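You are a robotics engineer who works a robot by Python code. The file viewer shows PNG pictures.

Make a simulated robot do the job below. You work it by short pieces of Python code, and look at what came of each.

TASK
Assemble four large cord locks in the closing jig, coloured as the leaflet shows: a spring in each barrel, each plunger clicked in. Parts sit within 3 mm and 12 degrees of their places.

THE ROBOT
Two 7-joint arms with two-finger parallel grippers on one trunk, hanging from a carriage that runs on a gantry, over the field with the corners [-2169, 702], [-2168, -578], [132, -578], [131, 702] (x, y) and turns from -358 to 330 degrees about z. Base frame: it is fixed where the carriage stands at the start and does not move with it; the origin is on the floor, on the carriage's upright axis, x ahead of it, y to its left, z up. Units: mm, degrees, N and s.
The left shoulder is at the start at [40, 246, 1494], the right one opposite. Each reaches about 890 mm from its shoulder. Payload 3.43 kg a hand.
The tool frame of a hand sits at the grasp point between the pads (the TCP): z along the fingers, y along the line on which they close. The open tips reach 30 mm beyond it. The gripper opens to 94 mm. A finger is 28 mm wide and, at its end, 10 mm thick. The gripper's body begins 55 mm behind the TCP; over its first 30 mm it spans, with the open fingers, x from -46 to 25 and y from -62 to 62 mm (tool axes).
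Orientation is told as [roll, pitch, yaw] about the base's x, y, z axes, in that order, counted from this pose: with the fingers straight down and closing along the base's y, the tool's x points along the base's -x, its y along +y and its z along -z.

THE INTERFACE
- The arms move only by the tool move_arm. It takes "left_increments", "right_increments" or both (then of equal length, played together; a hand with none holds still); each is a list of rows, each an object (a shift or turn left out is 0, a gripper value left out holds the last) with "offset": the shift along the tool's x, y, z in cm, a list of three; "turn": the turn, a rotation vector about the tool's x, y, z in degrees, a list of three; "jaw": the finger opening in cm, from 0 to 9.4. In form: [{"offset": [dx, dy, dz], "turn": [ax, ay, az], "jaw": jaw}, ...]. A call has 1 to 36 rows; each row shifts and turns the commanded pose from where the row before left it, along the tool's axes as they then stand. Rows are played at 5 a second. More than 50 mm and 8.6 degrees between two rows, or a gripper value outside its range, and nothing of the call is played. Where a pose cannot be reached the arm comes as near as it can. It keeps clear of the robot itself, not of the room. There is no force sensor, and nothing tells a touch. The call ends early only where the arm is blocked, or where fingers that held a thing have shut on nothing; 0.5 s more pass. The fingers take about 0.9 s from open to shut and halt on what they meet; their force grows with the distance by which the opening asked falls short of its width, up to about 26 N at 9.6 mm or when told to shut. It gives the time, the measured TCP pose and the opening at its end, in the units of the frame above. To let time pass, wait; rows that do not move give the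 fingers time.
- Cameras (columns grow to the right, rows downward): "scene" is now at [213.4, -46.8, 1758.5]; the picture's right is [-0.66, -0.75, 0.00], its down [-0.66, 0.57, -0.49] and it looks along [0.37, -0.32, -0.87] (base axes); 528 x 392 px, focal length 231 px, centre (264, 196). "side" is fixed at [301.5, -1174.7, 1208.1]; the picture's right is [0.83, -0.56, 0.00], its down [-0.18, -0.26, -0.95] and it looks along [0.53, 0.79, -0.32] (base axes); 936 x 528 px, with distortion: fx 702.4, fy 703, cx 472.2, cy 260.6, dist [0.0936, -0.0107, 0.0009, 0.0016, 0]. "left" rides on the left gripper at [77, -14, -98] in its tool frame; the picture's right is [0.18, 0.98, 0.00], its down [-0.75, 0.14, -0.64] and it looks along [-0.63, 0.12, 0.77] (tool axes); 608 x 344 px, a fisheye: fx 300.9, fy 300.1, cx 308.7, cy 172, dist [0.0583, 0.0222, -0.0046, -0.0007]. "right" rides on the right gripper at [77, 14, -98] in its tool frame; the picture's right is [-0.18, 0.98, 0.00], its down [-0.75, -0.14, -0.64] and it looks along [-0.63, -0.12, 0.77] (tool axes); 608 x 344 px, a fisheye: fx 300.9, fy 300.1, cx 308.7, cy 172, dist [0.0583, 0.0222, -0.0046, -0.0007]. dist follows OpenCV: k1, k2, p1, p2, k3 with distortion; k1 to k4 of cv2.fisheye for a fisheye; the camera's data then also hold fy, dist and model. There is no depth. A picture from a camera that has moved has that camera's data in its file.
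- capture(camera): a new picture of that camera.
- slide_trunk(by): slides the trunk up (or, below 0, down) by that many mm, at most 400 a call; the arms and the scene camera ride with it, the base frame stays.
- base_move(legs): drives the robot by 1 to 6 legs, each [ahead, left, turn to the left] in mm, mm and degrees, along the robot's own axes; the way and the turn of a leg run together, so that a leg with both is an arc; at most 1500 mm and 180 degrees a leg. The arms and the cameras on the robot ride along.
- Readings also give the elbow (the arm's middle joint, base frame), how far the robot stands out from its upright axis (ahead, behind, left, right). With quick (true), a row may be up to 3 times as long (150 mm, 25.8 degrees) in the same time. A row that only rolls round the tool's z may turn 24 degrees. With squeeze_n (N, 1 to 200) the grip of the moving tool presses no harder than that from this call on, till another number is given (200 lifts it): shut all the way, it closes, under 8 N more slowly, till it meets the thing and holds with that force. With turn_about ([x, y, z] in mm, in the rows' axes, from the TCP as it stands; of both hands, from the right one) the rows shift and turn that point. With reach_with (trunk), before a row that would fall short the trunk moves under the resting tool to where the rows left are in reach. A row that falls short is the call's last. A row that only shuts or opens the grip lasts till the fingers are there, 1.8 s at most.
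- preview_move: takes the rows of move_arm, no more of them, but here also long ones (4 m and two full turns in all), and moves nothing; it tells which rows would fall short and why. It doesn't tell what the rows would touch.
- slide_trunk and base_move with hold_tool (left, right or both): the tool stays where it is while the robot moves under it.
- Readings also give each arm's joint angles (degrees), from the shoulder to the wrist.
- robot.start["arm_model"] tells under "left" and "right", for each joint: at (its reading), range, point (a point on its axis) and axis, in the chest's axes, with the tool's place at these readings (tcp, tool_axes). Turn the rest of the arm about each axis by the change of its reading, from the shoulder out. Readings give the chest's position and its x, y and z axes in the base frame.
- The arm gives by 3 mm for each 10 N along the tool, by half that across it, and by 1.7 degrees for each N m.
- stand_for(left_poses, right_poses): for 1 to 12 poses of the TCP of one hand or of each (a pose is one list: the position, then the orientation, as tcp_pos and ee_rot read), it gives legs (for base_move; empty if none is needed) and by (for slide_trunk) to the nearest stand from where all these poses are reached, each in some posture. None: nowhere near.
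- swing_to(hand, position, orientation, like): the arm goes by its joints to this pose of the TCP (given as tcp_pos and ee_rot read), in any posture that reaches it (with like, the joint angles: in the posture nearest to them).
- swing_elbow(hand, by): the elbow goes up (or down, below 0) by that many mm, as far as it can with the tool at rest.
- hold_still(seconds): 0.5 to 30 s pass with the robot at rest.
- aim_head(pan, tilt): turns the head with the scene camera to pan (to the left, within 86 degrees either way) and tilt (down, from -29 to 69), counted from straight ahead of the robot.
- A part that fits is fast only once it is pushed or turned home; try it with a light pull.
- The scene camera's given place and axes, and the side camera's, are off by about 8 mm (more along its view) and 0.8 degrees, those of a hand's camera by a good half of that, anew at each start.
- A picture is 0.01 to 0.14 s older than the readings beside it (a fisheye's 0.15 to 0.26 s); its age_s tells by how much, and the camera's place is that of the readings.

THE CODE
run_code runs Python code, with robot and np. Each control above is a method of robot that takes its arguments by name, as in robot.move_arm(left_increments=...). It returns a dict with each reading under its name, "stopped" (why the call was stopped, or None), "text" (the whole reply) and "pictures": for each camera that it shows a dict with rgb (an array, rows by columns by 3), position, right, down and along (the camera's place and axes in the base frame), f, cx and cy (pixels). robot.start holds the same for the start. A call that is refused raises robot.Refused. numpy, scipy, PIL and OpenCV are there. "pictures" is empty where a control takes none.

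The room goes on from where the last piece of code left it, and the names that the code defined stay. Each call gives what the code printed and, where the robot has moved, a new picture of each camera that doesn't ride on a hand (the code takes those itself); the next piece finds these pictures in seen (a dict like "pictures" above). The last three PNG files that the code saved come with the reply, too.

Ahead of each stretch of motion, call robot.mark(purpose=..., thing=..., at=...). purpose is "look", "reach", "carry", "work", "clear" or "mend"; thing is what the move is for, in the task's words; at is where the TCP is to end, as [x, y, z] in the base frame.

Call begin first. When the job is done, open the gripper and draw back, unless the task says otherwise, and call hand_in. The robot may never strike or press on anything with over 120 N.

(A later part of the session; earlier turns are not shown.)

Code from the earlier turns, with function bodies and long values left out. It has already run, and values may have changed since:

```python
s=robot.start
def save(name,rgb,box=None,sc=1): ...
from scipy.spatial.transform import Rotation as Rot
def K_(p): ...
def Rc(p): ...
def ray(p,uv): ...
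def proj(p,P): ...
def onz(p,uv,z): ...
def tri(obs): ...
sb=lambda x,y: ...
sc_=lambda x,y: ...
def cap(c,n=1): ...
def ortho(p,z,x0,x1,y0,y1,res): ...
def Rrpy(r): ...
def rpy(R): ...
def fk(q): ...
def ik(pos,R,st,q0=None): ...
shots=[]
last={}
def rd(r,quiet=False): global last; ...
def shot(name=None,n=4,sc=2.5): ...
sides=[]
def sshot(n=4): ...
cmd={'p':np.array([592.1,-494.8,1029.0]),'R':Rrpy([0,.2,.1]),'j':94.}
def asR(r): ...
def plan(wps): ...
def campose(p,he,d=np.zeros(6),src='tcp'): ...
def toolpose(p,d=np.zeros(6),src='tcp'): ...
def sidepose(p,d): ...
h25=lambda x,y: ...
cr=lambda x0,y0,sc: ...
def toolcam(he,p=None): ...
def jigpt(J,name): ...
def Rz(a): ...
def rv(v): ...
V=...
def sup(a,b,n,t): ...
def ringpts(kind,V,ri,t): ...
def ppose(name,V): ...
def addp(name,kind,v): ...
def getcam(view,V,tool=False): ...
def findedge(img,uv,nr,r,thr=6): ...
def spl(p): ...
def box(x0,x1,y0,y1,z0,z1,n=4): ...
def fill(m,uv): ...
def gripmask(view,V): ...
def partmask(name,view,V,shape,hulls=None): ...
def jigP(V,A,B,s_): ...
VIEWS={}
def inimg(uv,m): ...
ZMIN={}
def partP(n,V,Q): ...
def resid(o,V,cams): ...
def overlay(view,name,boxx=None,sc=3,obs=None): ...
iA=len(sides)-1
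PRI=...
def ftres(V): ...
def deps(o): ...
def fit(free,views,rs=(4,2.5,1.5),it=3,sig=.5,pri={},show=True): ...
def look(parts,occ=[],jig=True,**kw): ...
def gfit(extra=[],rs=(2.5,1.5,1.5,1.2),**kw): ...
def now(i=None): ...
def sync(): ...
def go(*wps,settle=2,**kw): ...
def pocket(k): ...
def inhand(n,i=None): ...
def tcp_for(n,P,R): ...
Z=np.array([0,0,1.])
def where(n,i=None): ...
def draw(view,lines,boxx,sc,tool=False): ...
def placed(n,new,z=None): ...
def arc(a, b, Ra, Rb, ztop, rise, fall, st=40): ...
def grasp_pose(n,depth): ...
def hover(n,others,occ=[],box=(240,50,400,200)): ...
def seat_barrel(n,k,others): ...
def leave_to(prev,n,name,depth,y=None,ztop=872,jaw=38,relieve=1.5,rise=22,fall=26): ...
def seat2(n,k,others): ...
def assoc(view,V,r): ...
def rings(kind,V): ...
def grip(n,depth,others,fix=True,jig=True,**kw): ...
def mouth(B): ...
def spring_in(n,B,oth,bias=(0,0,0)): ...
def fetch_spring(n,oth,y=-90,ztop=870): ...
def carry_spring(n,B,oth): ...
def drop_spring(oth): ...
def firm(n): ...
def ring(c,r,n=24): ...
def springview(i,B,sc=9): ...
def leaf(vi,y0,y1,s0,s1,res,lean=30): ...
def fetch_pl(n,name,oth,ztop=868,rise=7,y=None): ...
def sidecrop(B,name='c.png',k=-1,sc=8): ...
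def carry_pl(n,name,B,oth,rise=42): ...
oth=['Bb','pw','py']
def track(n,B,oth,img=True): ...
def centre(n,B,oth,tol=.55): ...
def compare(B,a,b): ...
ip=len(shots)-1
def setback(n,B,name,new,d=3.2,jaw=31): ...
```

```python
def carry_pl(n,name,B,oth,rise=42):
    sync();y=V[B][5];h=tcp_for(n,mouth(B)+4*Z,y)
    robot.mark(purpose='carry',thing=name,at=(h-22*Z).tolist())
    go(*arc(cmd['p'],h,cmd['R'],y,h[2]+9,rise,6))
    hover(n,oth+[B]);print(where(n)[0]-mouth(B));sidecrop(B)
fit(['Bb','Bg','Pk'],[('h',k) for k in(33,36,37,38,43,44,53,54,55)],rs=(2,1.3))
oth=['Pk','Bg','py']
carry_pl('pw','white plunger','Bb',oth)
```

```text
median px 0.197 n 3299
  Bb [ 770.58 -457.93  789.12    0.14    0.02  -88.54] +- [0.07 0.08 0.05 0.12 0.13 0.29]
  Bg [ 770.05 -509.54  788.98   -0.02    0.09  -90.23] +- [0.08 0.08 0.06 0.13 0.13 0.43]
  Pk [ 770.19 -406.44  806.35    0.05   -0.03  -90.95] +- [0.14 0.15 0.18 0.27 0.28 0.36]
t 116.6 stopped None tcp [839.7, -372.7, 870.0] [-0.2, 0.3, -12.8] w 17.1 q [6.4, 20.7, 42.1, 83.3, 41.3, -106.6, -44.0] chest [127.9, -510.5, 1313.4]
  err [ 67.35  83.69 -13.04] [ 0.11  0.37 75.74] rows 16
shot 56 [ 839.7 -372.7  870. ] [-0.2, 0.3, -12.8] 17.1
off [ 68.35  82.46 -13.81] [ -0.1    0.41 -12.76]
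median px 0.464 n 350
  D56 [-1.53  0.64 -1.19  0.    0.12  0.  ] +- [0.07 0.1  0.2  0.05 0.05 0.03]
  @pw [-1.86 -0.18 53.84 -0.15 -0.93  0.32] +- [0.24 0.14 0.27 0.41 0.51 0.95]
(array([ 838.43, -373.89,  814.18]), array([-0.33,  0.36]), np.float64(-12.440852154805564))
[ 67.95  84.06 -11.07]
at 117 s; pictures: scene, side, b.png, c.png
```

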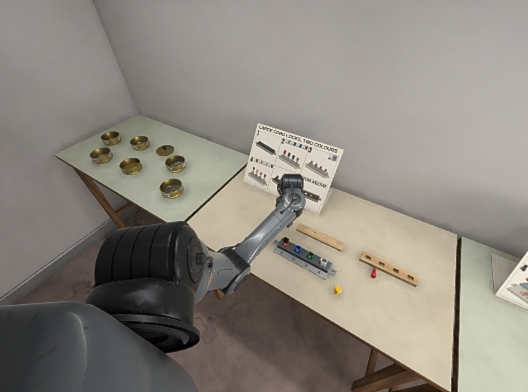

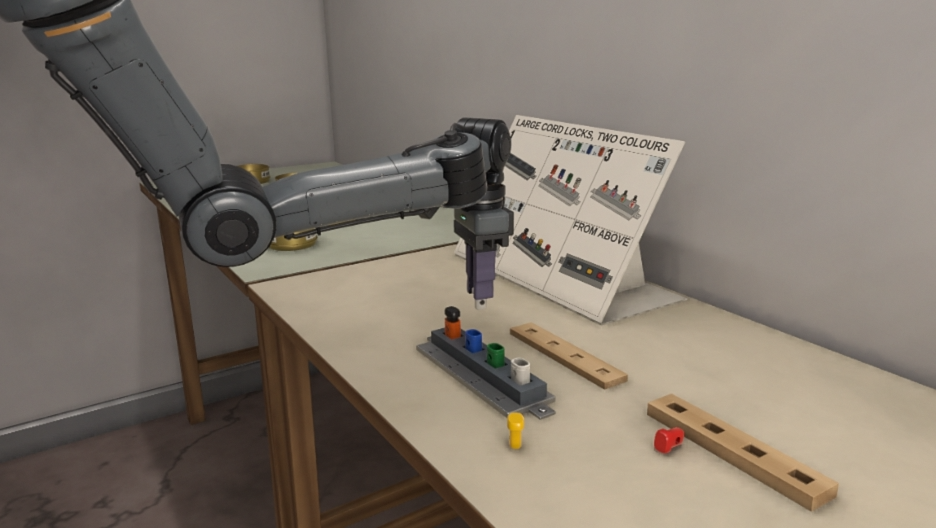

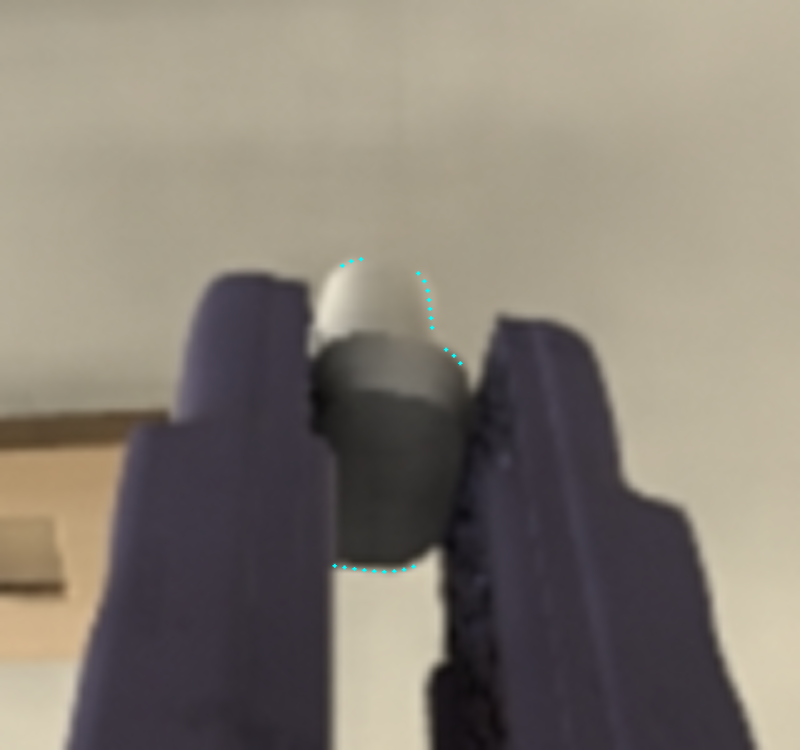

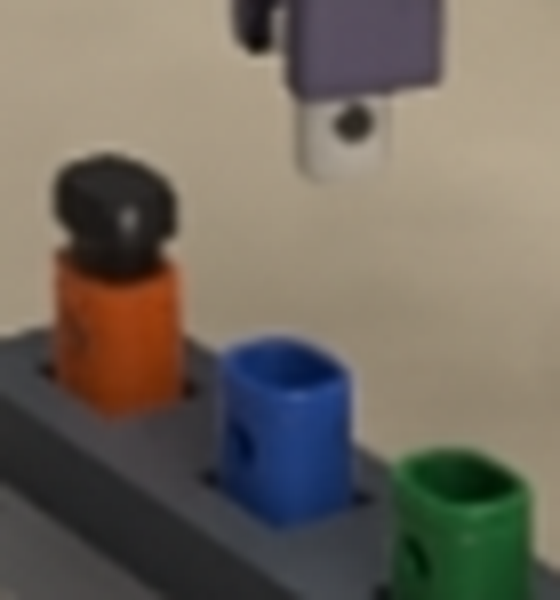

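```python
print(last['text']);print({k:v for k,v in last.items() if k not in s and k!='pictures'})
del VIEWS[('h',56)]
cmd['p']=np.array(last['left_tcp_pos'])-[2,0,0];cmd['R']=Rrpy(last['left_ee_rot'])
y=V['Bb'][5];h=tcp_for('pw',mouth('Bb')+4*Z,y)
W=arc(cmd['p'],h,cmd['R'],y,h[2]+9,3,6)[1:]
print(robot.preview_move(left_increments=plan(W)[0])['text'])
```

```text
t: 116.6
left_tcp_pos: [839.7, -372.7, 870.0]
left_ee_rot: [-0.2, 0.3, -12.8]
left_gripper_width: 17.1
left_joint angles: [6.4, 20.7, 42.1, 83.3, 41.3, -106.6, -44.0]
left_elbow: [495.9, -361.6, 1007.2]
left hand out of reach, approached as far as the arm can: row 3 (row 3: the arm would meet the robot's body; short by 4.0 mm and 0.0 degrees)
right_tcp_pos: [69.8, -898.3, 823.4]
right_ee_rot: [-0.1, 0.0, -54.1]
right_gripper_width: 93.8
right_joint angles: [-21.9, 15.3, -14.5, 121.8, 52.0, -100.6, -32.2]
right_elbow: [-169.5, -661.5, 994.1]
left joints allow a turn about the tool's z of: [210.0, 0.0]
trunk travel left (down, up): [-467.0, 314.0]
robot x, y, heading: [128.9, -510.4, -53.7]
stands out: [358.0, 124.0, 709.0, 396.0]
chest position: [127.9, -510.5, 1313.4]
chest axes: [[0.588, -0.8089, 0.0], [0.8089, 0.588, 0.0], [0.0, 0.0, 1.0]]
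head pan, tilt: [86.0, 45.1]
{'left hand out of reach, approached as far as the arm can': "row 3 (row 3: the arm would meet the robot's body; short by 4.0 mm and 0.0 degrees)", "left joints allow a turn about the tool's z of": [210.0, 0.0]}
left hand would fall short: row 1 (row 1: the arm would meet the robot's body; short by 26.0 mm and 8.0 degrees; another posture of the arm reaches the last pose; with reach_with the robot looks for a place from which the rows are in reach)
at 117 s; pictures: scene, side
```

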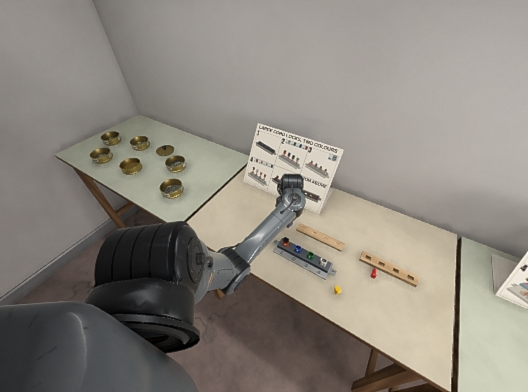

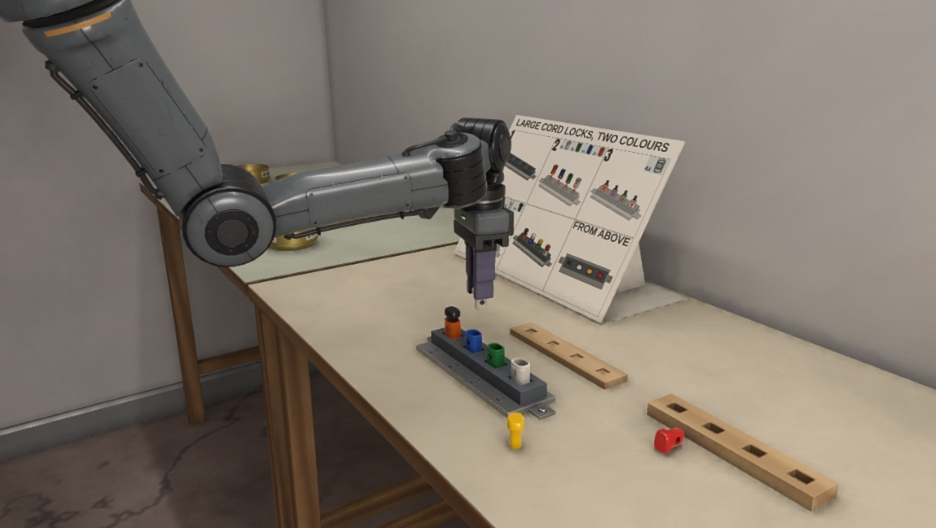

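```python
cS=getcam(('s',iA),V);c0=onz(cS,sb(1360,697),786)
addp('pr','plu',[c0[0],c0[1],785.3,0,82,190]);PRI['pr']=(V['pr'].copy(),np.array([10,10,.5,3,2,20]))
VIEWS[('s',iA)]['parts'].append('pr')
obs=fit(['pr'],[('s',iA)],rs=(5,4,3,2,1.5));overlay(('s',iA),'a.png',(630,390,730,480),8,obs)
T,R=ppose('pr',V);print('cap centre',T+R[:,2]*28,R)
print('rack near corners',onz(cS,(648,415),776.8),onz(cS,(812,512),776.8),onz(cS,(648,404),790))
for k in range(len(shots)):
    c=getcam(('h',k),V);u=proj(c,T+R[:,2]*20)
    if inimg(u[None],gripmask(('h',k),V))[0]: print(k,u,np.linalg.norm(T-c['position']).round())
```

```text
median px 0.191 n 532
  pr [ 857.61 -732.46  785.36    0.05   82.54  184.56] +- [0.8  0.61 0.49 2.93 0.88 3.05]
cap centre [ 829.93 -734.64  789.  ] [[-0.13  0.08 -0.99]
 [-0.01 -1.   -0.08]
 [-0.99  0.    0.13]]
rack near corners [ 871.97 -676.    776.8 ] [ 871.89 -875.53  776.8 ] [ 872.86 -673.98  790.  ]
at 117 s; pictures: a.png
```

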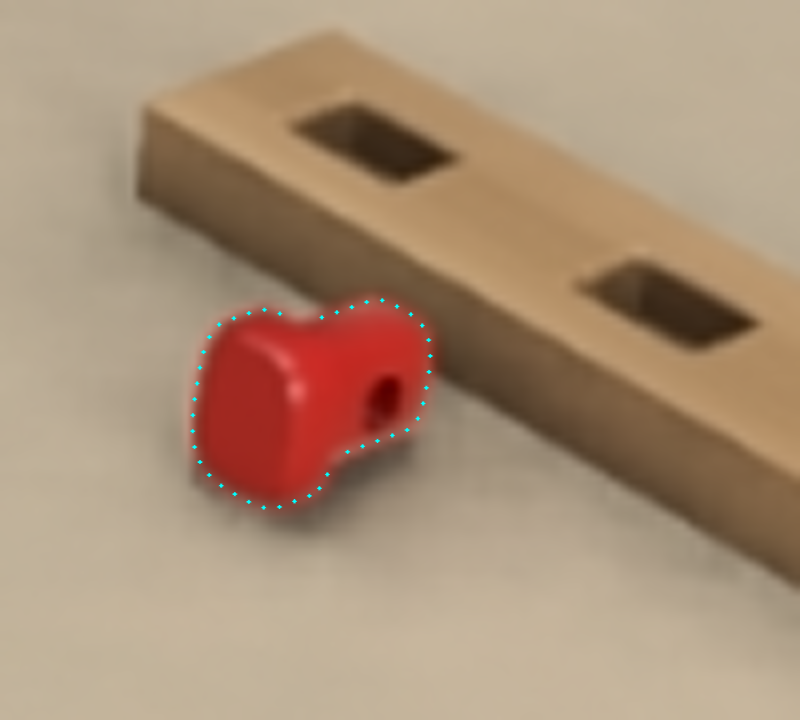

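```python
G=np.array([6,0,26.]);CC=28.4
def red_poses(a=42):
    T,R=ppose('pr',V);Rg=Rrpy([0,-a,V['pr'][5]-180]);g=T+R[:,2]*CC-Rg@G
    Ri=Rrpy([0,V['pr'][4]-a,V['Bw'][5]+180]);h=mouth('Bw')+(CC+4)*Z-Ri@G
    return g,Rg,h,Ri
g,Rg,h,Ri=red_poses();print(g,h)
for cz in(1350,1380,1410):
    st=np.array([128,-510.5,cz,-54]);print(cz)
    for nm,P,R in(('grasp',g,Rg),('hover',h+8*Z,Ri),('press',[770,-562,856],asR(90)),('yel',[704,-640,830],asR(-127)),('blue',[770,-458,856],asR(-90))):
        q,e,el=ik(P,R,st);print('  ',nm,q.round(0),round(e,1),el.round(0))
```

```text
[ 816.64 -735.7   812.39] [ 770.04 -540.08  873.35]
1350
   grasp [ 22.  23. -33.  62.  26. -64.  62.] 0.0 [ 532. -447. 1066.]
   hover [  30.   -7.   74.   91.   33. -106.   44.] 0.0 [ 443. -549. 1059.]
   press [   8.    9.   22.   87.   33. -100.   87.] 0.0 [ 448. -421. 1025.]
   yel [  7.   1.  25.  89. -21. -96. -77.] 0.0 [ 405. -442. 1017.]
   blue [   4.    3.   47.   94.   -5. -100.  -79.] 0.0 [ 412. -410. 1016.]
1380
   grasp [ 24.  21. -35.  54.  24. -59.  66.] 0.0 [ 527. -461. 1096.]
   hover [  31.   -7.   78.   86.   34. -102.   39.] 0.0 [ 450. -552. 1093.]
   press [  9.   7.  24.  82.  34. -94.  85.] 0.0 [ 443. -433. 1054.]
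   yel [  7.   3.  25.  83. -32. -90. -66.] 0.0 [ 417. -436. 1049.]
   blue [  5.   3.  51.  89. -22. -95. -66.] 0.0 [ 415. -412. 1046.]
1410
   grasp [ 27.  19. -37.  45.  20. -54.  72.] 0.0 [ 525. -480. 1130.]
   hover [ 33.  -6.  82.  80.  36. -97.  34.] 0.0 [ 461. -552. 1127.]
   press [ 11.   5.  27.  77.  34. -89.  82.] 0.0 [ 440. -448. 1085.]
   yel [  8.   7.  22.  76. -40. -84. -56.] 0.0 [ 438. -425. 1082.]
   blue [  4.   5.  51.  83. -31. -90. -56.] 0.0 [ 422. -401. 1077.]
at 117 s; pictures: none, as the robot has not moved
```

```python
_go=go
def go(*wps,check=False,**kw):
    if len(wps)>2 or check:
        t=robot.preview_move(left_increments=plan(wps)[0])['text']
        if 'every row' not in t: raise RuntimeError(t)
    r=_go(*wps,**kw)
    ex={k:v for k,v in r.items() if k not in s}
    if ex or r['stopped']: raise RuntimeError(str(ex)+str(r['stopped']))
    return r
y=V['Bb'][5];h=tcp_for('pw',mouth('Bb')+4.5*Z,y)
robot.mark(purpose='carry',thing='white plunger',at=(h-22*Z).tolist())
rd(robot.slide_trunk(by=70,hold_tool='left'))
i=look(['Pk','Bb','Bg'],occ=['@pw']);fit(['D%d'%i],[('h',i)],rs=(6,4,2,1.5));sync()
go(*arc(cmd['p'],h,cmd['R'],y,h[2]+9,3,6)[1:])
hover('pw',oth+['Bb']);print(where('pw')[0]-mouth('Bb'));sidecrop('Bb')
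```

```text
t 118.2 stopped None tcp [839.8, -372.9, 870.0] [-0.2, 0.3, -12.8] w 17.1 q [11.7, 16.3, 47.3, 72.3, 42.1, -93.4, -50.2] chest [128.3, -509.5, 1383.7]
shot 57 [ 839.8 -372.9  870. ] [-0.2, 0.3, -12.8] 17.1
median px 0.2 n 341
  D57 [-0.93  0.02 -0.02 -0.03  0.11 -0.15] +- [0.07 0.09 0.2  0.05 0.05 0.02]
t 121.0 stopped None tcp [772.9, -455.2, 885.2] [0.4, 0.1, -88.3] w 17.1 q [2.8, 5.3, 42.2, 93.2, 12.9, -98.7, -89.4] chest [128.2, -509.5, 1383.7]
  err [0.28 0.88 1.61] [ 0.11 -0.4   0.24] rows 13
Traceback (most recent call last):
  File "code56", line 15, in <module>
    go(*arc(cmd['p'],h,cmd['R'],y,h[2]+9,3,6)[1:])
    ~~^^^^^^^^^^^^^^^^^^^^^^^^^^^^^^^^^^^^^^^^^^^^
  File "code56", line 9, in go
    if ex or r['stopped']: raise RuntimeError(str(ex)+str(r['stopped']))
                           ^^^^^^^^^^^^^^^^^^^^^^^^^^^^^^^^^^^^^^^^^^^^^
RuntimeError: {"left joints allow a turn about the tool's z of": [150.0, -80.0]}None
at 121 s; pictures: scene, side
```

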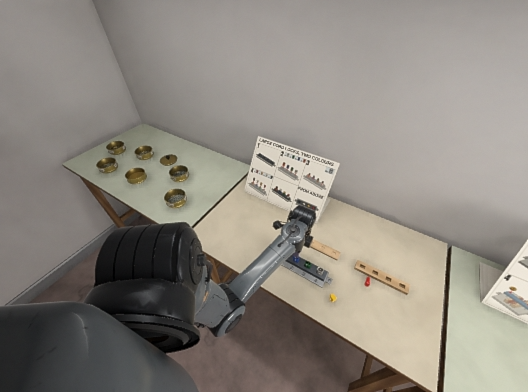

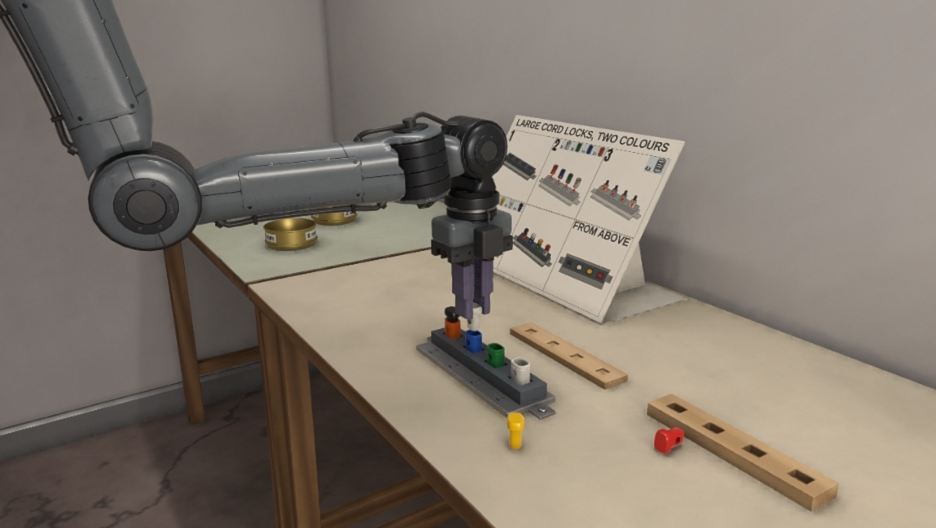

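```python
def go(*wps,check=False,**kw):
    if len(wps)>2 or check:
        t=robot.preview_move(left_increments=plan(wps)[0])['text']
        if 'every row' not in t: raise RuntimeError(t)
    r=_go(*wps,**kw)
    ex={k:v for k,v in r.items() if k not in s and 'allow a turn' not in k}
    if ex or r['stopped']: raise RuntimeError(str(ex)+str(r['stopped']))
    return r
hover('pw',oth+['Bb']);print(where('pw')[0]-mouth('Bb'));sidecrop('Bb')
```

```text
shot 58 [ 772.9 -455.2  885.2] [0.4, 0.1, -88.3] 17.1
off [0.32 0.25 1.69] [  0.48   0.11 -88.26]
median px 0.245 n 248
  D58 [ 0.5   0.77  0.35  0.05  0.11 -0.15] +- [0.09 0.11 0.23 0.07 0.06 0.04]
  @pw [-1.66  0.09 53.88  0.15 -0.48 -0.18] +- [0.17 0.12 0.27 0.43 0.41 0.94]
(array([ 771.93, -456.57,  831.74]), array([-0.52,  0.31]), np.float64(-88.58214040469232))
[1.44 1.38 6.5 ]
at 121 s; pictures: b.png, c.png
```

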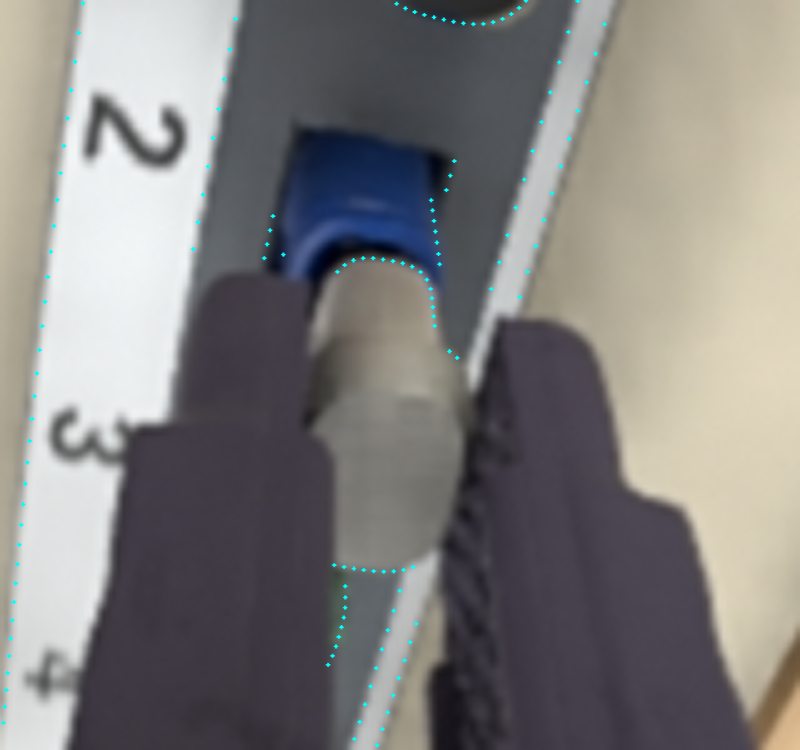

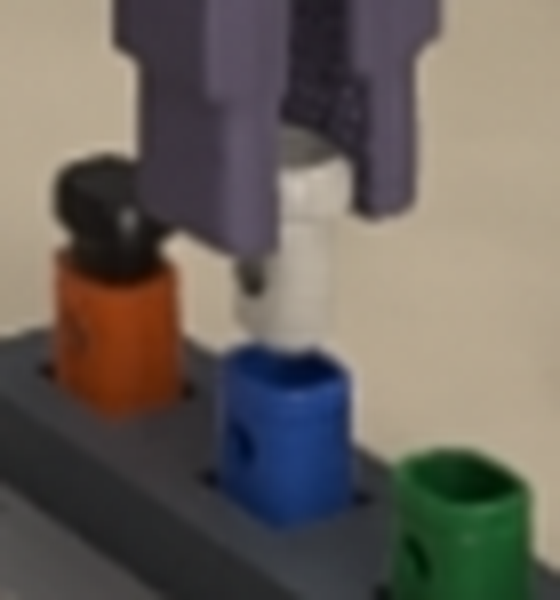

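```python
def slide_in(n,B,oth):
    e=centre(n,B,oth,tol=.6)
    assert abs(e[:2]).max()<.8
    sync();go((cmd['p']-(e[2]+5)*Z,cmd['R'],None,2.6));e=track(n,B,oth)
    assert e[2]<-3.3
    return e
def press_pull(n,name,B,oth,e):
    sync();robot.mark(purpose='work',thing=name,at=(cmd['p']-(18+e[2])*Z).tolist())
    go((cmd['p']-(18+e[2])*Z,cmd['R'],None,3.5),(cmd['p']-(25+e[2])*Z,cmd['R'],None,1.8));e=track(n,B,oth);ip=len(shots)-1
    assert e[2]<-16.5
    gv=(now()[0]-cmd['p'])[2]
    go((cmd['p']+gv*Z,cmd['R'],None,4),(cmd['p']+(gv+3.3)*Z,cmd['R'],None,1.7));e2=track(n,B,oth,img=False);compare(B,ip,len(shots)-1)
    return e2[2]-e[2]
e=slide_in('pw','Bb',oth)
lift=press_pull('pw','white plunger','Bb',oth,e);print(lift)
```

```text
t 121.7 stopped None tcp [772.1, -456.4, 879.5] [0.4, 0.2, -88.3] w 17.1 q [2.7, 5.0, 42.1, 92.7, 12.9, -98.0, -89.3] chest [128.4, -509.5, 1383.7]
  err [-0.27 -0.3  -1.12] [ 0.04 -0.03  0.1 ] rows 3
shot 59 [ 772.1 -456.4  879.5] [0.4, 0.2, -88.3] 17.1
  stem end - mouth [-0.43  0.01  1.02] tilt [-0.39  0.39] give [-0.66 -0.26 -0.48]
t 122.8 stopped None tcp [771.4, -455.5, 873.9] [0.4, 0.1, -88.3] w 17.1 q [2.8, 4.8, 42.3, 91.9, 12.7, -97.0, -89.4] chest [128.3, -509.5, 1383.7]
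  err [-0.3   0.87 -0.22] [ 0.02 -0.17  0.05] rows 5
shot 60 [ 771.4 -455.5  873.9] [0.4, 0.1, -88.3] 17.1
  stem end - mouth [-0.53  0.17 -5.05] tilt [-0.58  0.36] give [-0.28  0.14 -0.05]
t 124.9 stopped None tcp [772.8, -455.6, 861.1] [0.3, 0.1, -88.3] w 17.1 q [3.2, 4.6, 42.6, 89.7, 12.4, -95.1, -89.4] chest [128.7, -509.4, 1383.8]
  err [1.38 0.63 6.98] [-0.    0.12 -0.01] rows 10
shot 61 [ 772.8 -455.6  861.1] [0.3, 0.1, -88.3] 17.1
  stem end - mouth [  1.05  -0.49 -17.66] tilt [-0.26  0.39] give [ 1.88 -0.63  7.34]
t 126.2 stopped None tcp [771.4, -455.6, 864.6] [0.4, 0.2, -88.3] w 17.1 q [3.1, 4.6, 42.5, 90.3, 12.3, -95.5, -89.2] chest [128.3, -509.5, 1383.7]
  err [-0.02  0.63 -0.17] [ 0.1   0.03 -0.01] rows 6
shot 62 [ 771.4 -455.6  864.6] [0.4, 0.2, -88.3] 17.1
  stem end - mouth [  0.4   -0.43 -15.01] tilt [-0.44  0.31] give [ 1.06 -0.65 -0.65]
2.652174056591889
at 126 s; pictures: scene, side, b.png, c.png
```

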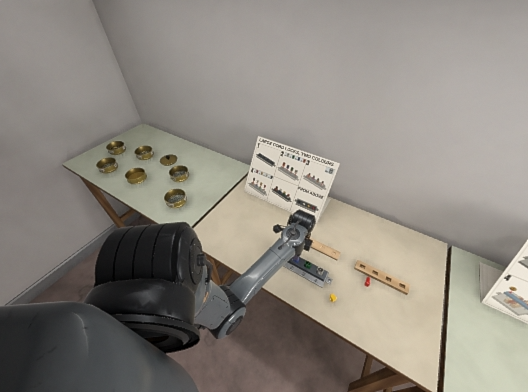

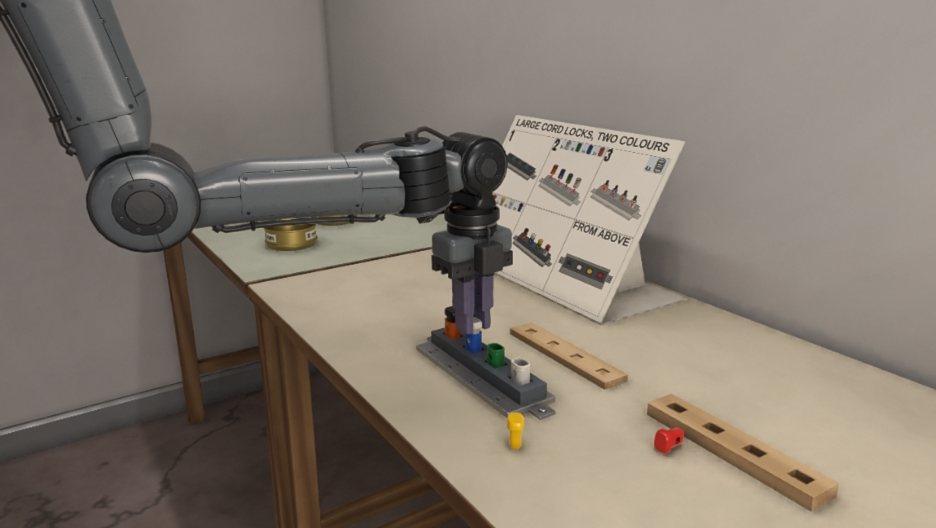

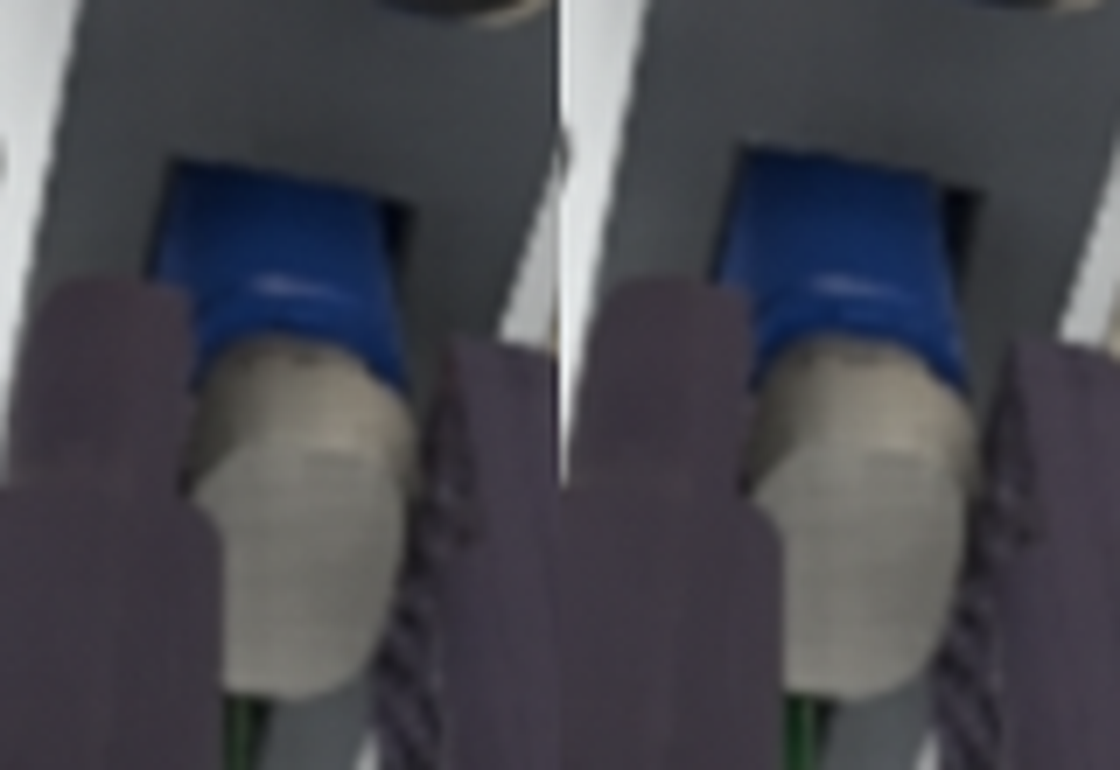

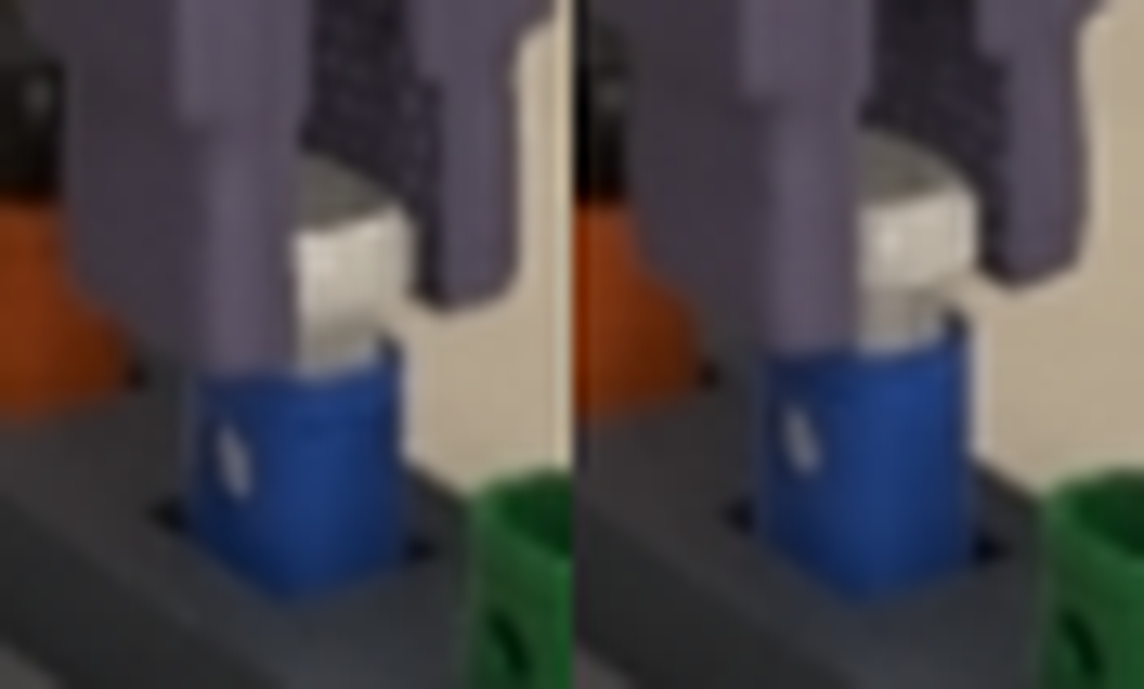

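```python
setback('pw','Bb','white plunger','Pw',d=3.0)
fetch_pl('py','yellow plunger',['Bg','Bw'],ztop=880,rise=15)
iy=len(shots)-1
oth=['Pw','Bw']
carry_pl('py','yellow plunger','Bg',oth)
save('a.png',shots[iy]['rgb'],None,2.3)
```

```text
t 126.9 stopped None tcp [771.3, -455.8, 862.0] [0.4, 0.1, -88.2] w 17.1 q [3.1, 4.5, 42.6, 89.9, 12.3, -95.1, -89.3] chest [128.3, -509.5, 1383.7]
  err [-0.12  0.43  0.23] [0.   0.02 0.09] rows 2
t 128.0 stopped None tcp [771.3, -455.8, 862.1] [0.4, 0.1, -88.2] w 30.8 q [3.1, 4.5, 42.6, 89.9, 12.3, -95.1, -89.3] chest [128.3, -509.5, 1383.7]
  err [-0.12  0.43  0.33] [0.   0.02 0.09] rows 3
shot 63 [ 771.3 -455.8  862.1] [0.4, 0.1, -88.2] 30.8
median px 0.166 n 226
  D63 [ 0.2   0.03 -0.47 -0.04  0.01 -0.03] +- [0.08 0.18 0.19 0.06 0.07 0.04]
  Pw [ 770.28 -458.25  807.46    0.19    0.11  -88.93] +- [0.18 0.35 0.47 0.28 0.29 0.75]
t 130.5 stopped None tcp [706.4, -640.1, 832.5] [-0.1, -0.4, -127.3] w 30.8 q [6.1, 1.9, 20.1, 84.2, -0.7, -90.7, -93.0] chest [128.3, -509.5, 1383.7]
  err [-0.16 -0.07  0.43] [-0.26  0.32  0.17] rows 12
shot 64 [ 706.4 -640.1  832.5] [-0.1, -0.4, -127.3] 30.8
[-0.35 -0.14  1.19] [   0.02   -0.34 -127.43]
median px 0.304 n 101
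  D64 [ 0.06  1.11 -0.33  0.01 -0.    0.03] +- [0.18 0.21 0.27 0.07 0.07 0.07]
  py [ 704.47 -639.87 -128.38] +- [0.18 0.21 0.61]
[-0.21  0.64 56.16 -0.01  0.33 -0.97]
t 131.7 stopped None tcp [706.4, -639.8, 832.4] [-0.1, -0.4, -127.3] w 16.9 q [6.1, 1.9, 20.1, 84.2, -0.7, -90.6, -93.0] chest [128.3, -509.5, 1383.7]
  err [ 0.12 -0.75 -0.53] [0.01 0.13 0.1 ] rows 3
shot 65 [ 706.4 -639.8  832.4] [-0.1, -0.4, -127.3] 16.9
before closing [-0.08  0.68 56.3  -0.01  0.33 -0.96]
median px 0.117 n 52
  @py [-0.03 -0.09 56.26 -0.03  0.39  0.15] +- [0.2  0.12 0.27 0.41 0.44 0.94]
t 134.0 stopped None tcp [772.2, -510.3, 884.8] [-0.1, 0.1, -90.5] w 16.9 q [4.9, 6.4, 33.8, 90.8, 16.0, -98.8, -86.6] chest [128.3, -509.5, 1383.5]
  err [ 0.04 -0.74 -0.57] [ 0.1   0.1  -0.27] rows 11
shot 66 [ 772.2 -510.3  884.8] [-0.1, 0.1, -90.5] 16.9
off [-0.11 -0.38  0.23] [  0.15   0.18 -90.61]
median px 0.145 n 240
  D66 [ 0.37 -0.58 -0.38 -0.01  0.06  0.04] +- [0.08 0.1  0.21 0.07 0.05 0.04]
  @py [ 0.25  0.1  56.25 -0.14  0.51 -0.26] +- [0.17 0.11 0.27 0.42 0.4  0.96]
(array([ 770.61, -510.11,  828.98]), array([ 0.04, -0.68]), np.float64(-90.82919444477805))
[ 0.55 -0.52  3.87]
at 134 s; pictures: scene, side, b.png, c.png, a.png
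```

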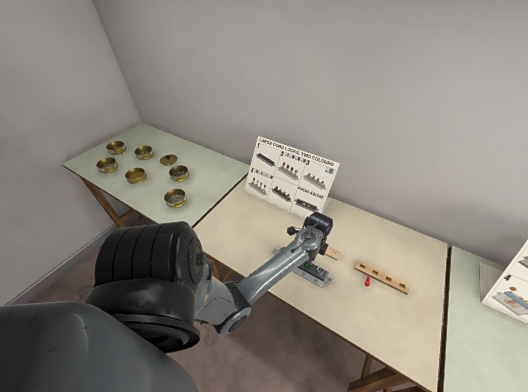

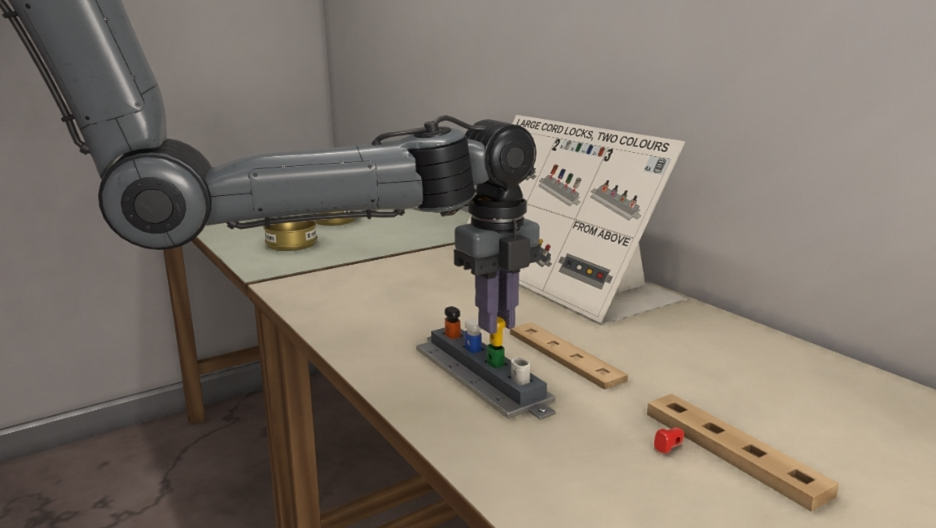

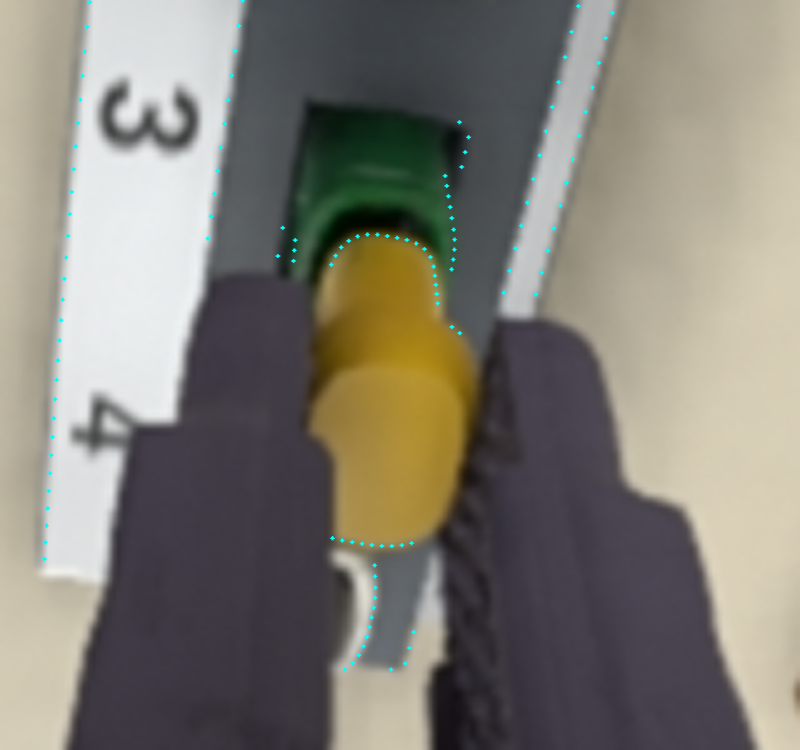

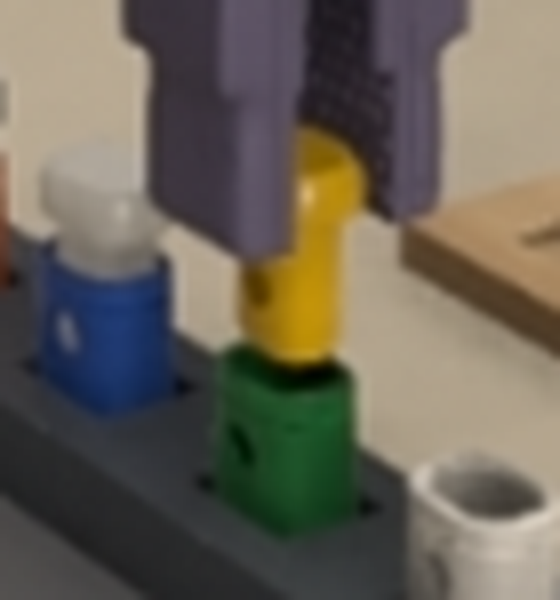

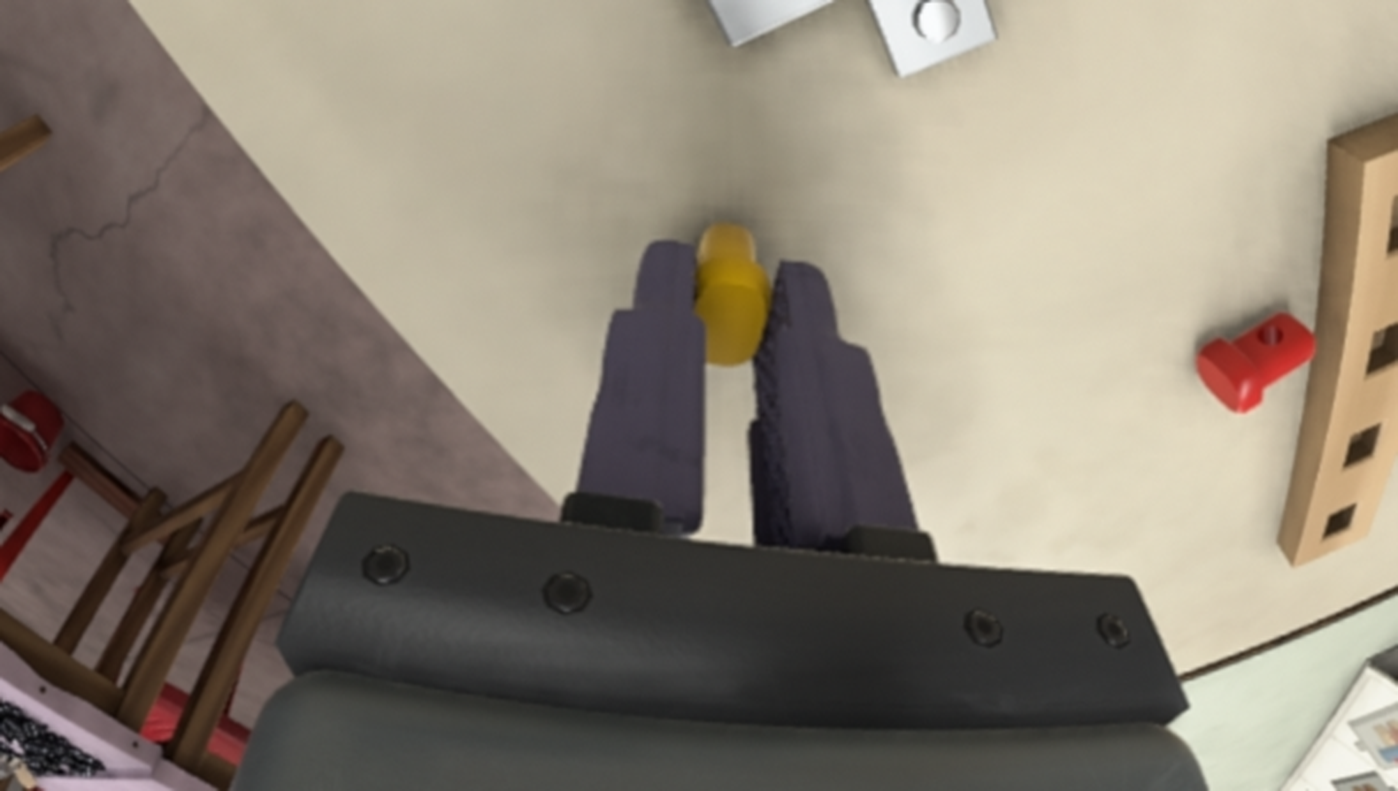

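```python
sync();e=where('py')[0]-mouth('Bg');a=cmd['p']-e*[.7,.7,1]
go((a+1.3*Z,cmd['R']),(a-5*Z,cmd['R'],None,2.6));e=track('py','Bg',oth)
assert e[2]<-3.3
lift=press_pull('py','yellow plunger','Bg',oth,e);print(lift)
```

```text
t 135.3 stopped None tcp [771.1, -510.7, 876.2] [-0.1, 0.1, -90.6] w 16.9 q [5.0, 6.0, 34.3, 89.7, 15.8, -97.5, -86.9] chest [128.3, -509.5, 1383.5]
  err [-0.94 -0.54 -0.15] [-0.07  0.19 -0.03] rows 6
shot 67 [ 771.1 -510.7  876.2] [-0.1, 0.1, -90.6] 16.9
  stem end - mouth [ 0.21 -0.07 -4.63] tilt [ 0.04 -0.72] give [0.05 0.04 0.37]
t 137.4 stopped None tcp [772.7, -511.1, 862.5] [-0.2, 0.1, -90.5] w 16.9 q [5.4, 5.5, 34.7, 87.3, 15.4, -95.3, -87.0] chest [128.8, -509.4, 1383.6]
  err [ 0.61 -0.99  6.15] [-0.11  0.29  0.12] rows 10
shot 68 [ 772.7 -511.1  862.5] [-0.2, 0.1, -90.5] 16.9
  stem end - mouth [  1.2   -0.58 -18.48] tilt [ 0.19 -0.66] give [ 1.13 -0.45  6.52]
t 138.7 stopped None tcp [770.5, -509.8, 866.1] [0.2, 0.0, -90.7] w 17.0 q [5.1, 5.4, 34.9, 88.3, 15.2, -95.5, -87.0] chest [128.5, -509.7, 1383.5]
  err [-1.59  0.31 -0.07] [-0.21 -0.11 -0.08] rows 6
shot 69 [ 770.5 -509.8  866.1] [0.2, 0.0, -90.7] 17.0
  stem end - mouth [  0.55  -0.39 -15.28] tilt [-0.12 -0.48] give [ 0.19 -0.09 -0.11]
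3.192024335838937
at 139 s; pictures: scene, side, b.png, c.png
```

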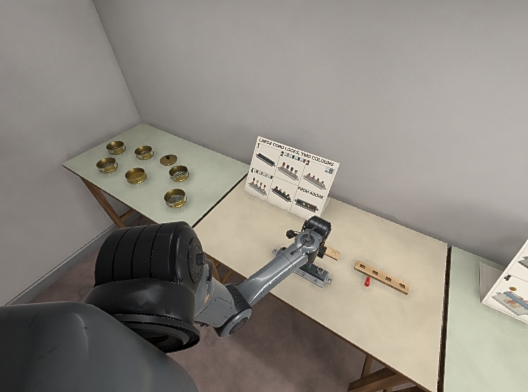

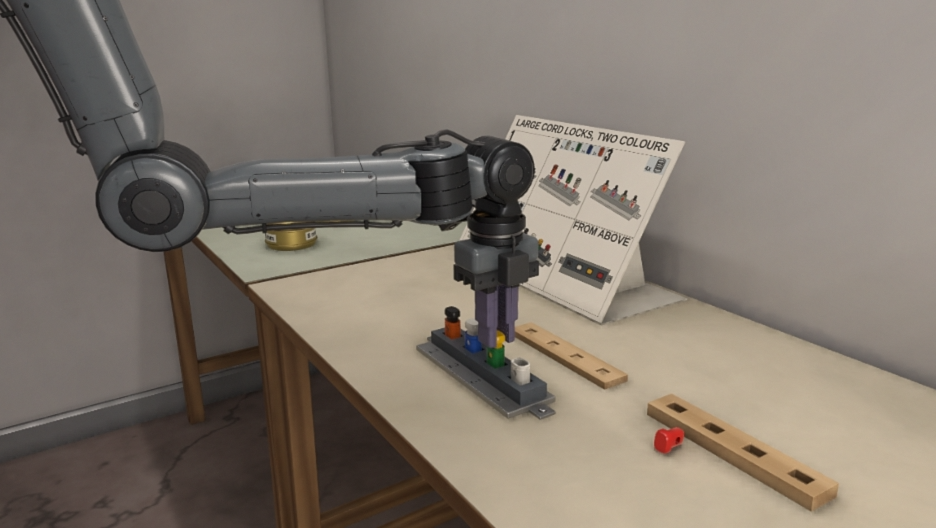

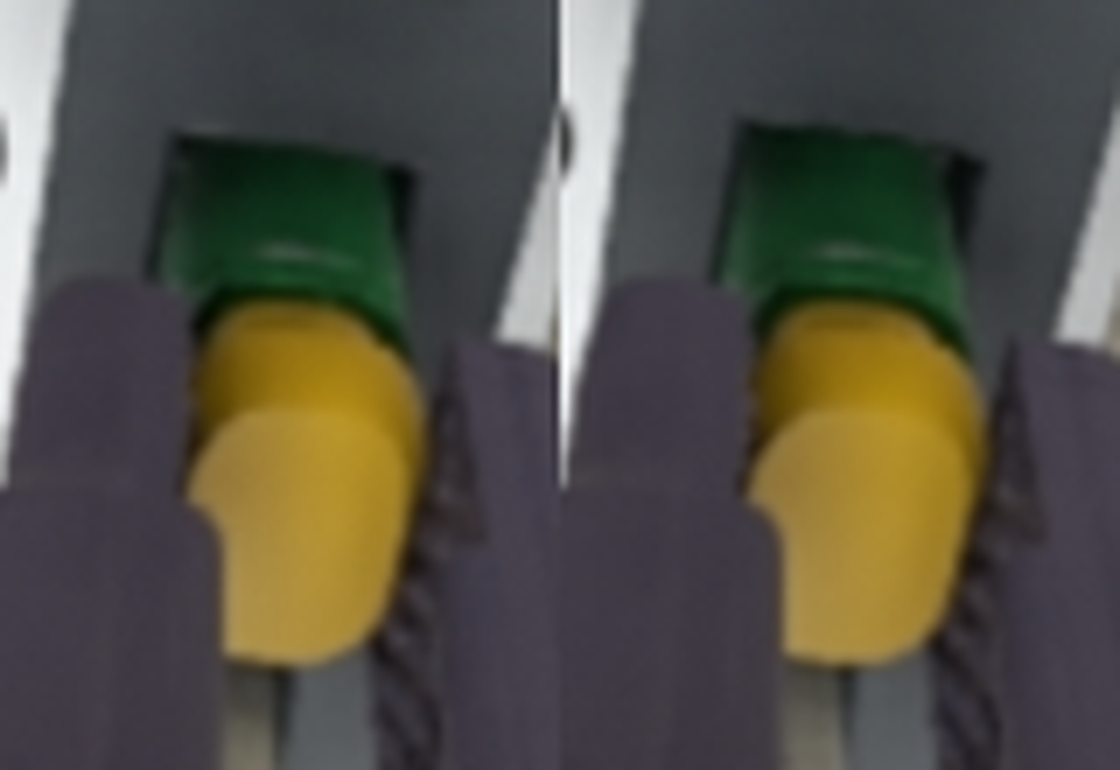

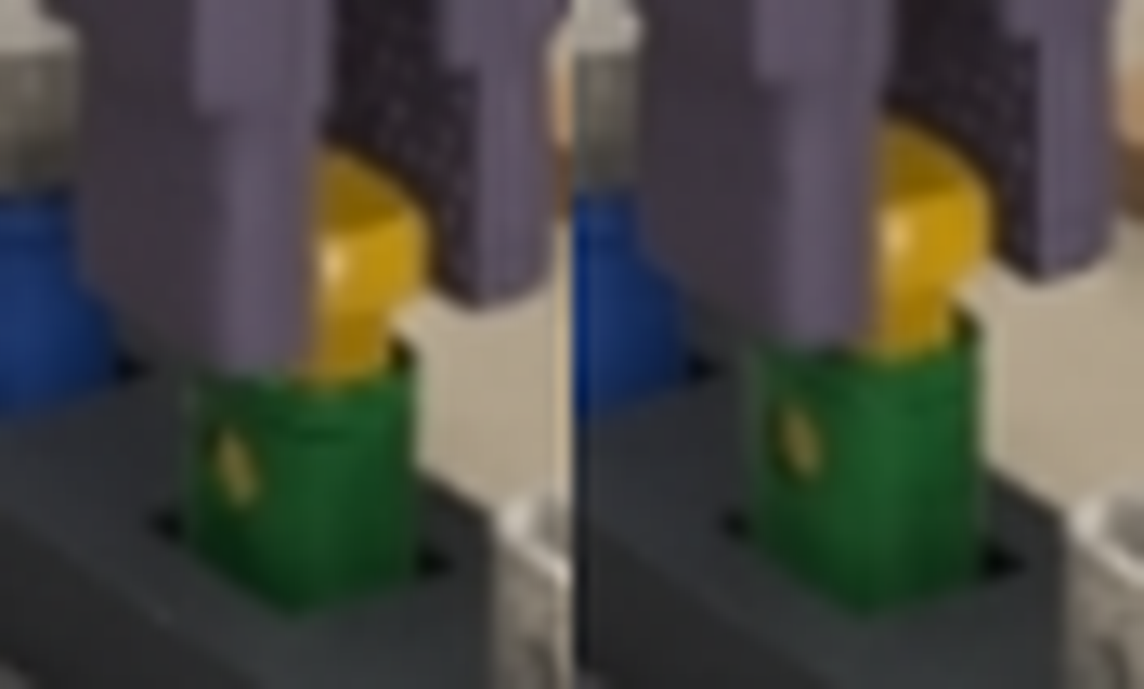

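```python
setback('py','Bg','yellow plunger','Py',d=3.3,jaw=36)
for k in(64,65): VIEWS[('h',k)]['parts'].append('pr')
obs=gfit(rs=(3,2,1.3),it=2,show=['jig','he','tz','bar','plu','Bw','pr','D64','Pk','Pw','Py'])
overlay(('h',64),'a.png',(500,115,600,200),7,obs)
sync();g,Rg,h,Ri=red_poses();print(g,rpy(Rg),h)
mid1=np.array([800,-700,885.]);Rm=Rrpy([0,-12,-15])
W=[(cmd['p']+14*Z,cmd['R']),(cmd['p']+[2,-14,26],-82),(mid1,Rm),(g+[-8,0,22],Rg),(g,Rg)]
print(robot.preview_move(left_increments=plan(W)[0])['text'])
W2=W+[(g+40*Z,Rg),(h+[3,-10,20],Ri),(h,Ri)]
rows=[];p,R=cmd['p'],cmd['R']
for w in W2:
    Q=asR(w[1]);rows.append({'offset':(R.T@(w[0]-p)/10).tolist(),'turn':Rot.from_matrix(R.T@Q).as_rotvec(degrees=True).tolist()});p,R=w[0],Q
print(robot.preview_move(left_increments=rows)['text'])
```

```text
t 139.4 stopped None tcp [772.1, -510.9, 863.3] [0.1, 0.0, -90.7] w 17.0 q [5.2, 5.4, 35.0, 87.8, 15.1, -95.2, -87.0] chest [128.4, -509.7, 1383.5]
  err [ 0.01 -0.79  0.43] [-0.21 -0.01 -0.08] rows 2
t 140.5 stopped None tcp [772.0, -510.3, 863.9] [0.1, 0.1, -90.7] w 36.0 q [5.3, 5.3, 35.0, 87.6, 15.1, -95.0, -87.0] chest [128.3, -509.5, 1383.5]
  err [-0.09 -0.19  1.03] [-0.11 -0.01 -0.08] rows 3
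shot 70 [ 772.  -510.3  863.9] [0.1, 0.1, -90.7] 36.0
median px 0.136 n 248
  D70 [-1.07  0.05 -0.6   0.02  0.04 -0.08] +- [0.08 0.18 0.17 0.06 0.06 0.04]
  Py [ 770.   -509.29  807.73   -0.04    0.08  -90.46] +- [0.16 0.33 0.43 0.28 0.29 0.69]
median px 0.171 n 17689
  jig [ 770.36 -484.15  802.48   -0.06] +- [0.09 0.12 0.16 0.04]
  he [ 3.01 -3.91 -0.08  0.09  0.14  0.21] +- [0.12 0.09 0.18 0.02 0.02 0.04]
  tz [776.64] +- [0.16]
  bar [11.82  8.83 36.1   2.96  0.23  9.36  6.84  1.5 ] +- [0.03 0.03 0.08 0.02 0.03 0.02 0.02 0.04]
  plu [ 8.6   6.29 32.8   2.99 11.97  8.9   8.81] +- [0.04 0.03 0.06 0.02 0.03 0.02 0.1 ]
  D64 [ 0.13  0.8  -0.41  0.02  0.02  0.04] +- [0.17 0.19 0.21 0.07 0.06 0.06]
  Bw [ 770.53 -561.57  788.89    0.08    0.09  -88.89] +- [0.14 0.16 0.16 0.13 0.12 0.42]
  Pk [ 770.17 -406.03  806.26    0.22   -0.2   -90.69] +- [0.16 0.18 0.25 0.27 0.28 0.26]
  Pw [ 770.19 -457.9   807.85    0.13    0.01  -88.76] +- [0.15 0.2  0.27 0.26 0.28 0.3 ]
  Py [ 770.09 -509.31  807.79   -0.03    0.07  -90.44] +- [0.18 0.33 0.45 0.28 0.29 0.71]
  pr [ 856.9  -732.58  785.68   -0.24   82.91  184.78] +- [0.27 0.31 0.24 2.85 0.34 2.91]
[ 815.93 -736.12  812.52] [  0.   -42.     4.78] [ 770.07 -540.07  873.11]
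every row is in reach
every row is in reach
at 141 s; pictures: scene, side, b.png, a.png
```

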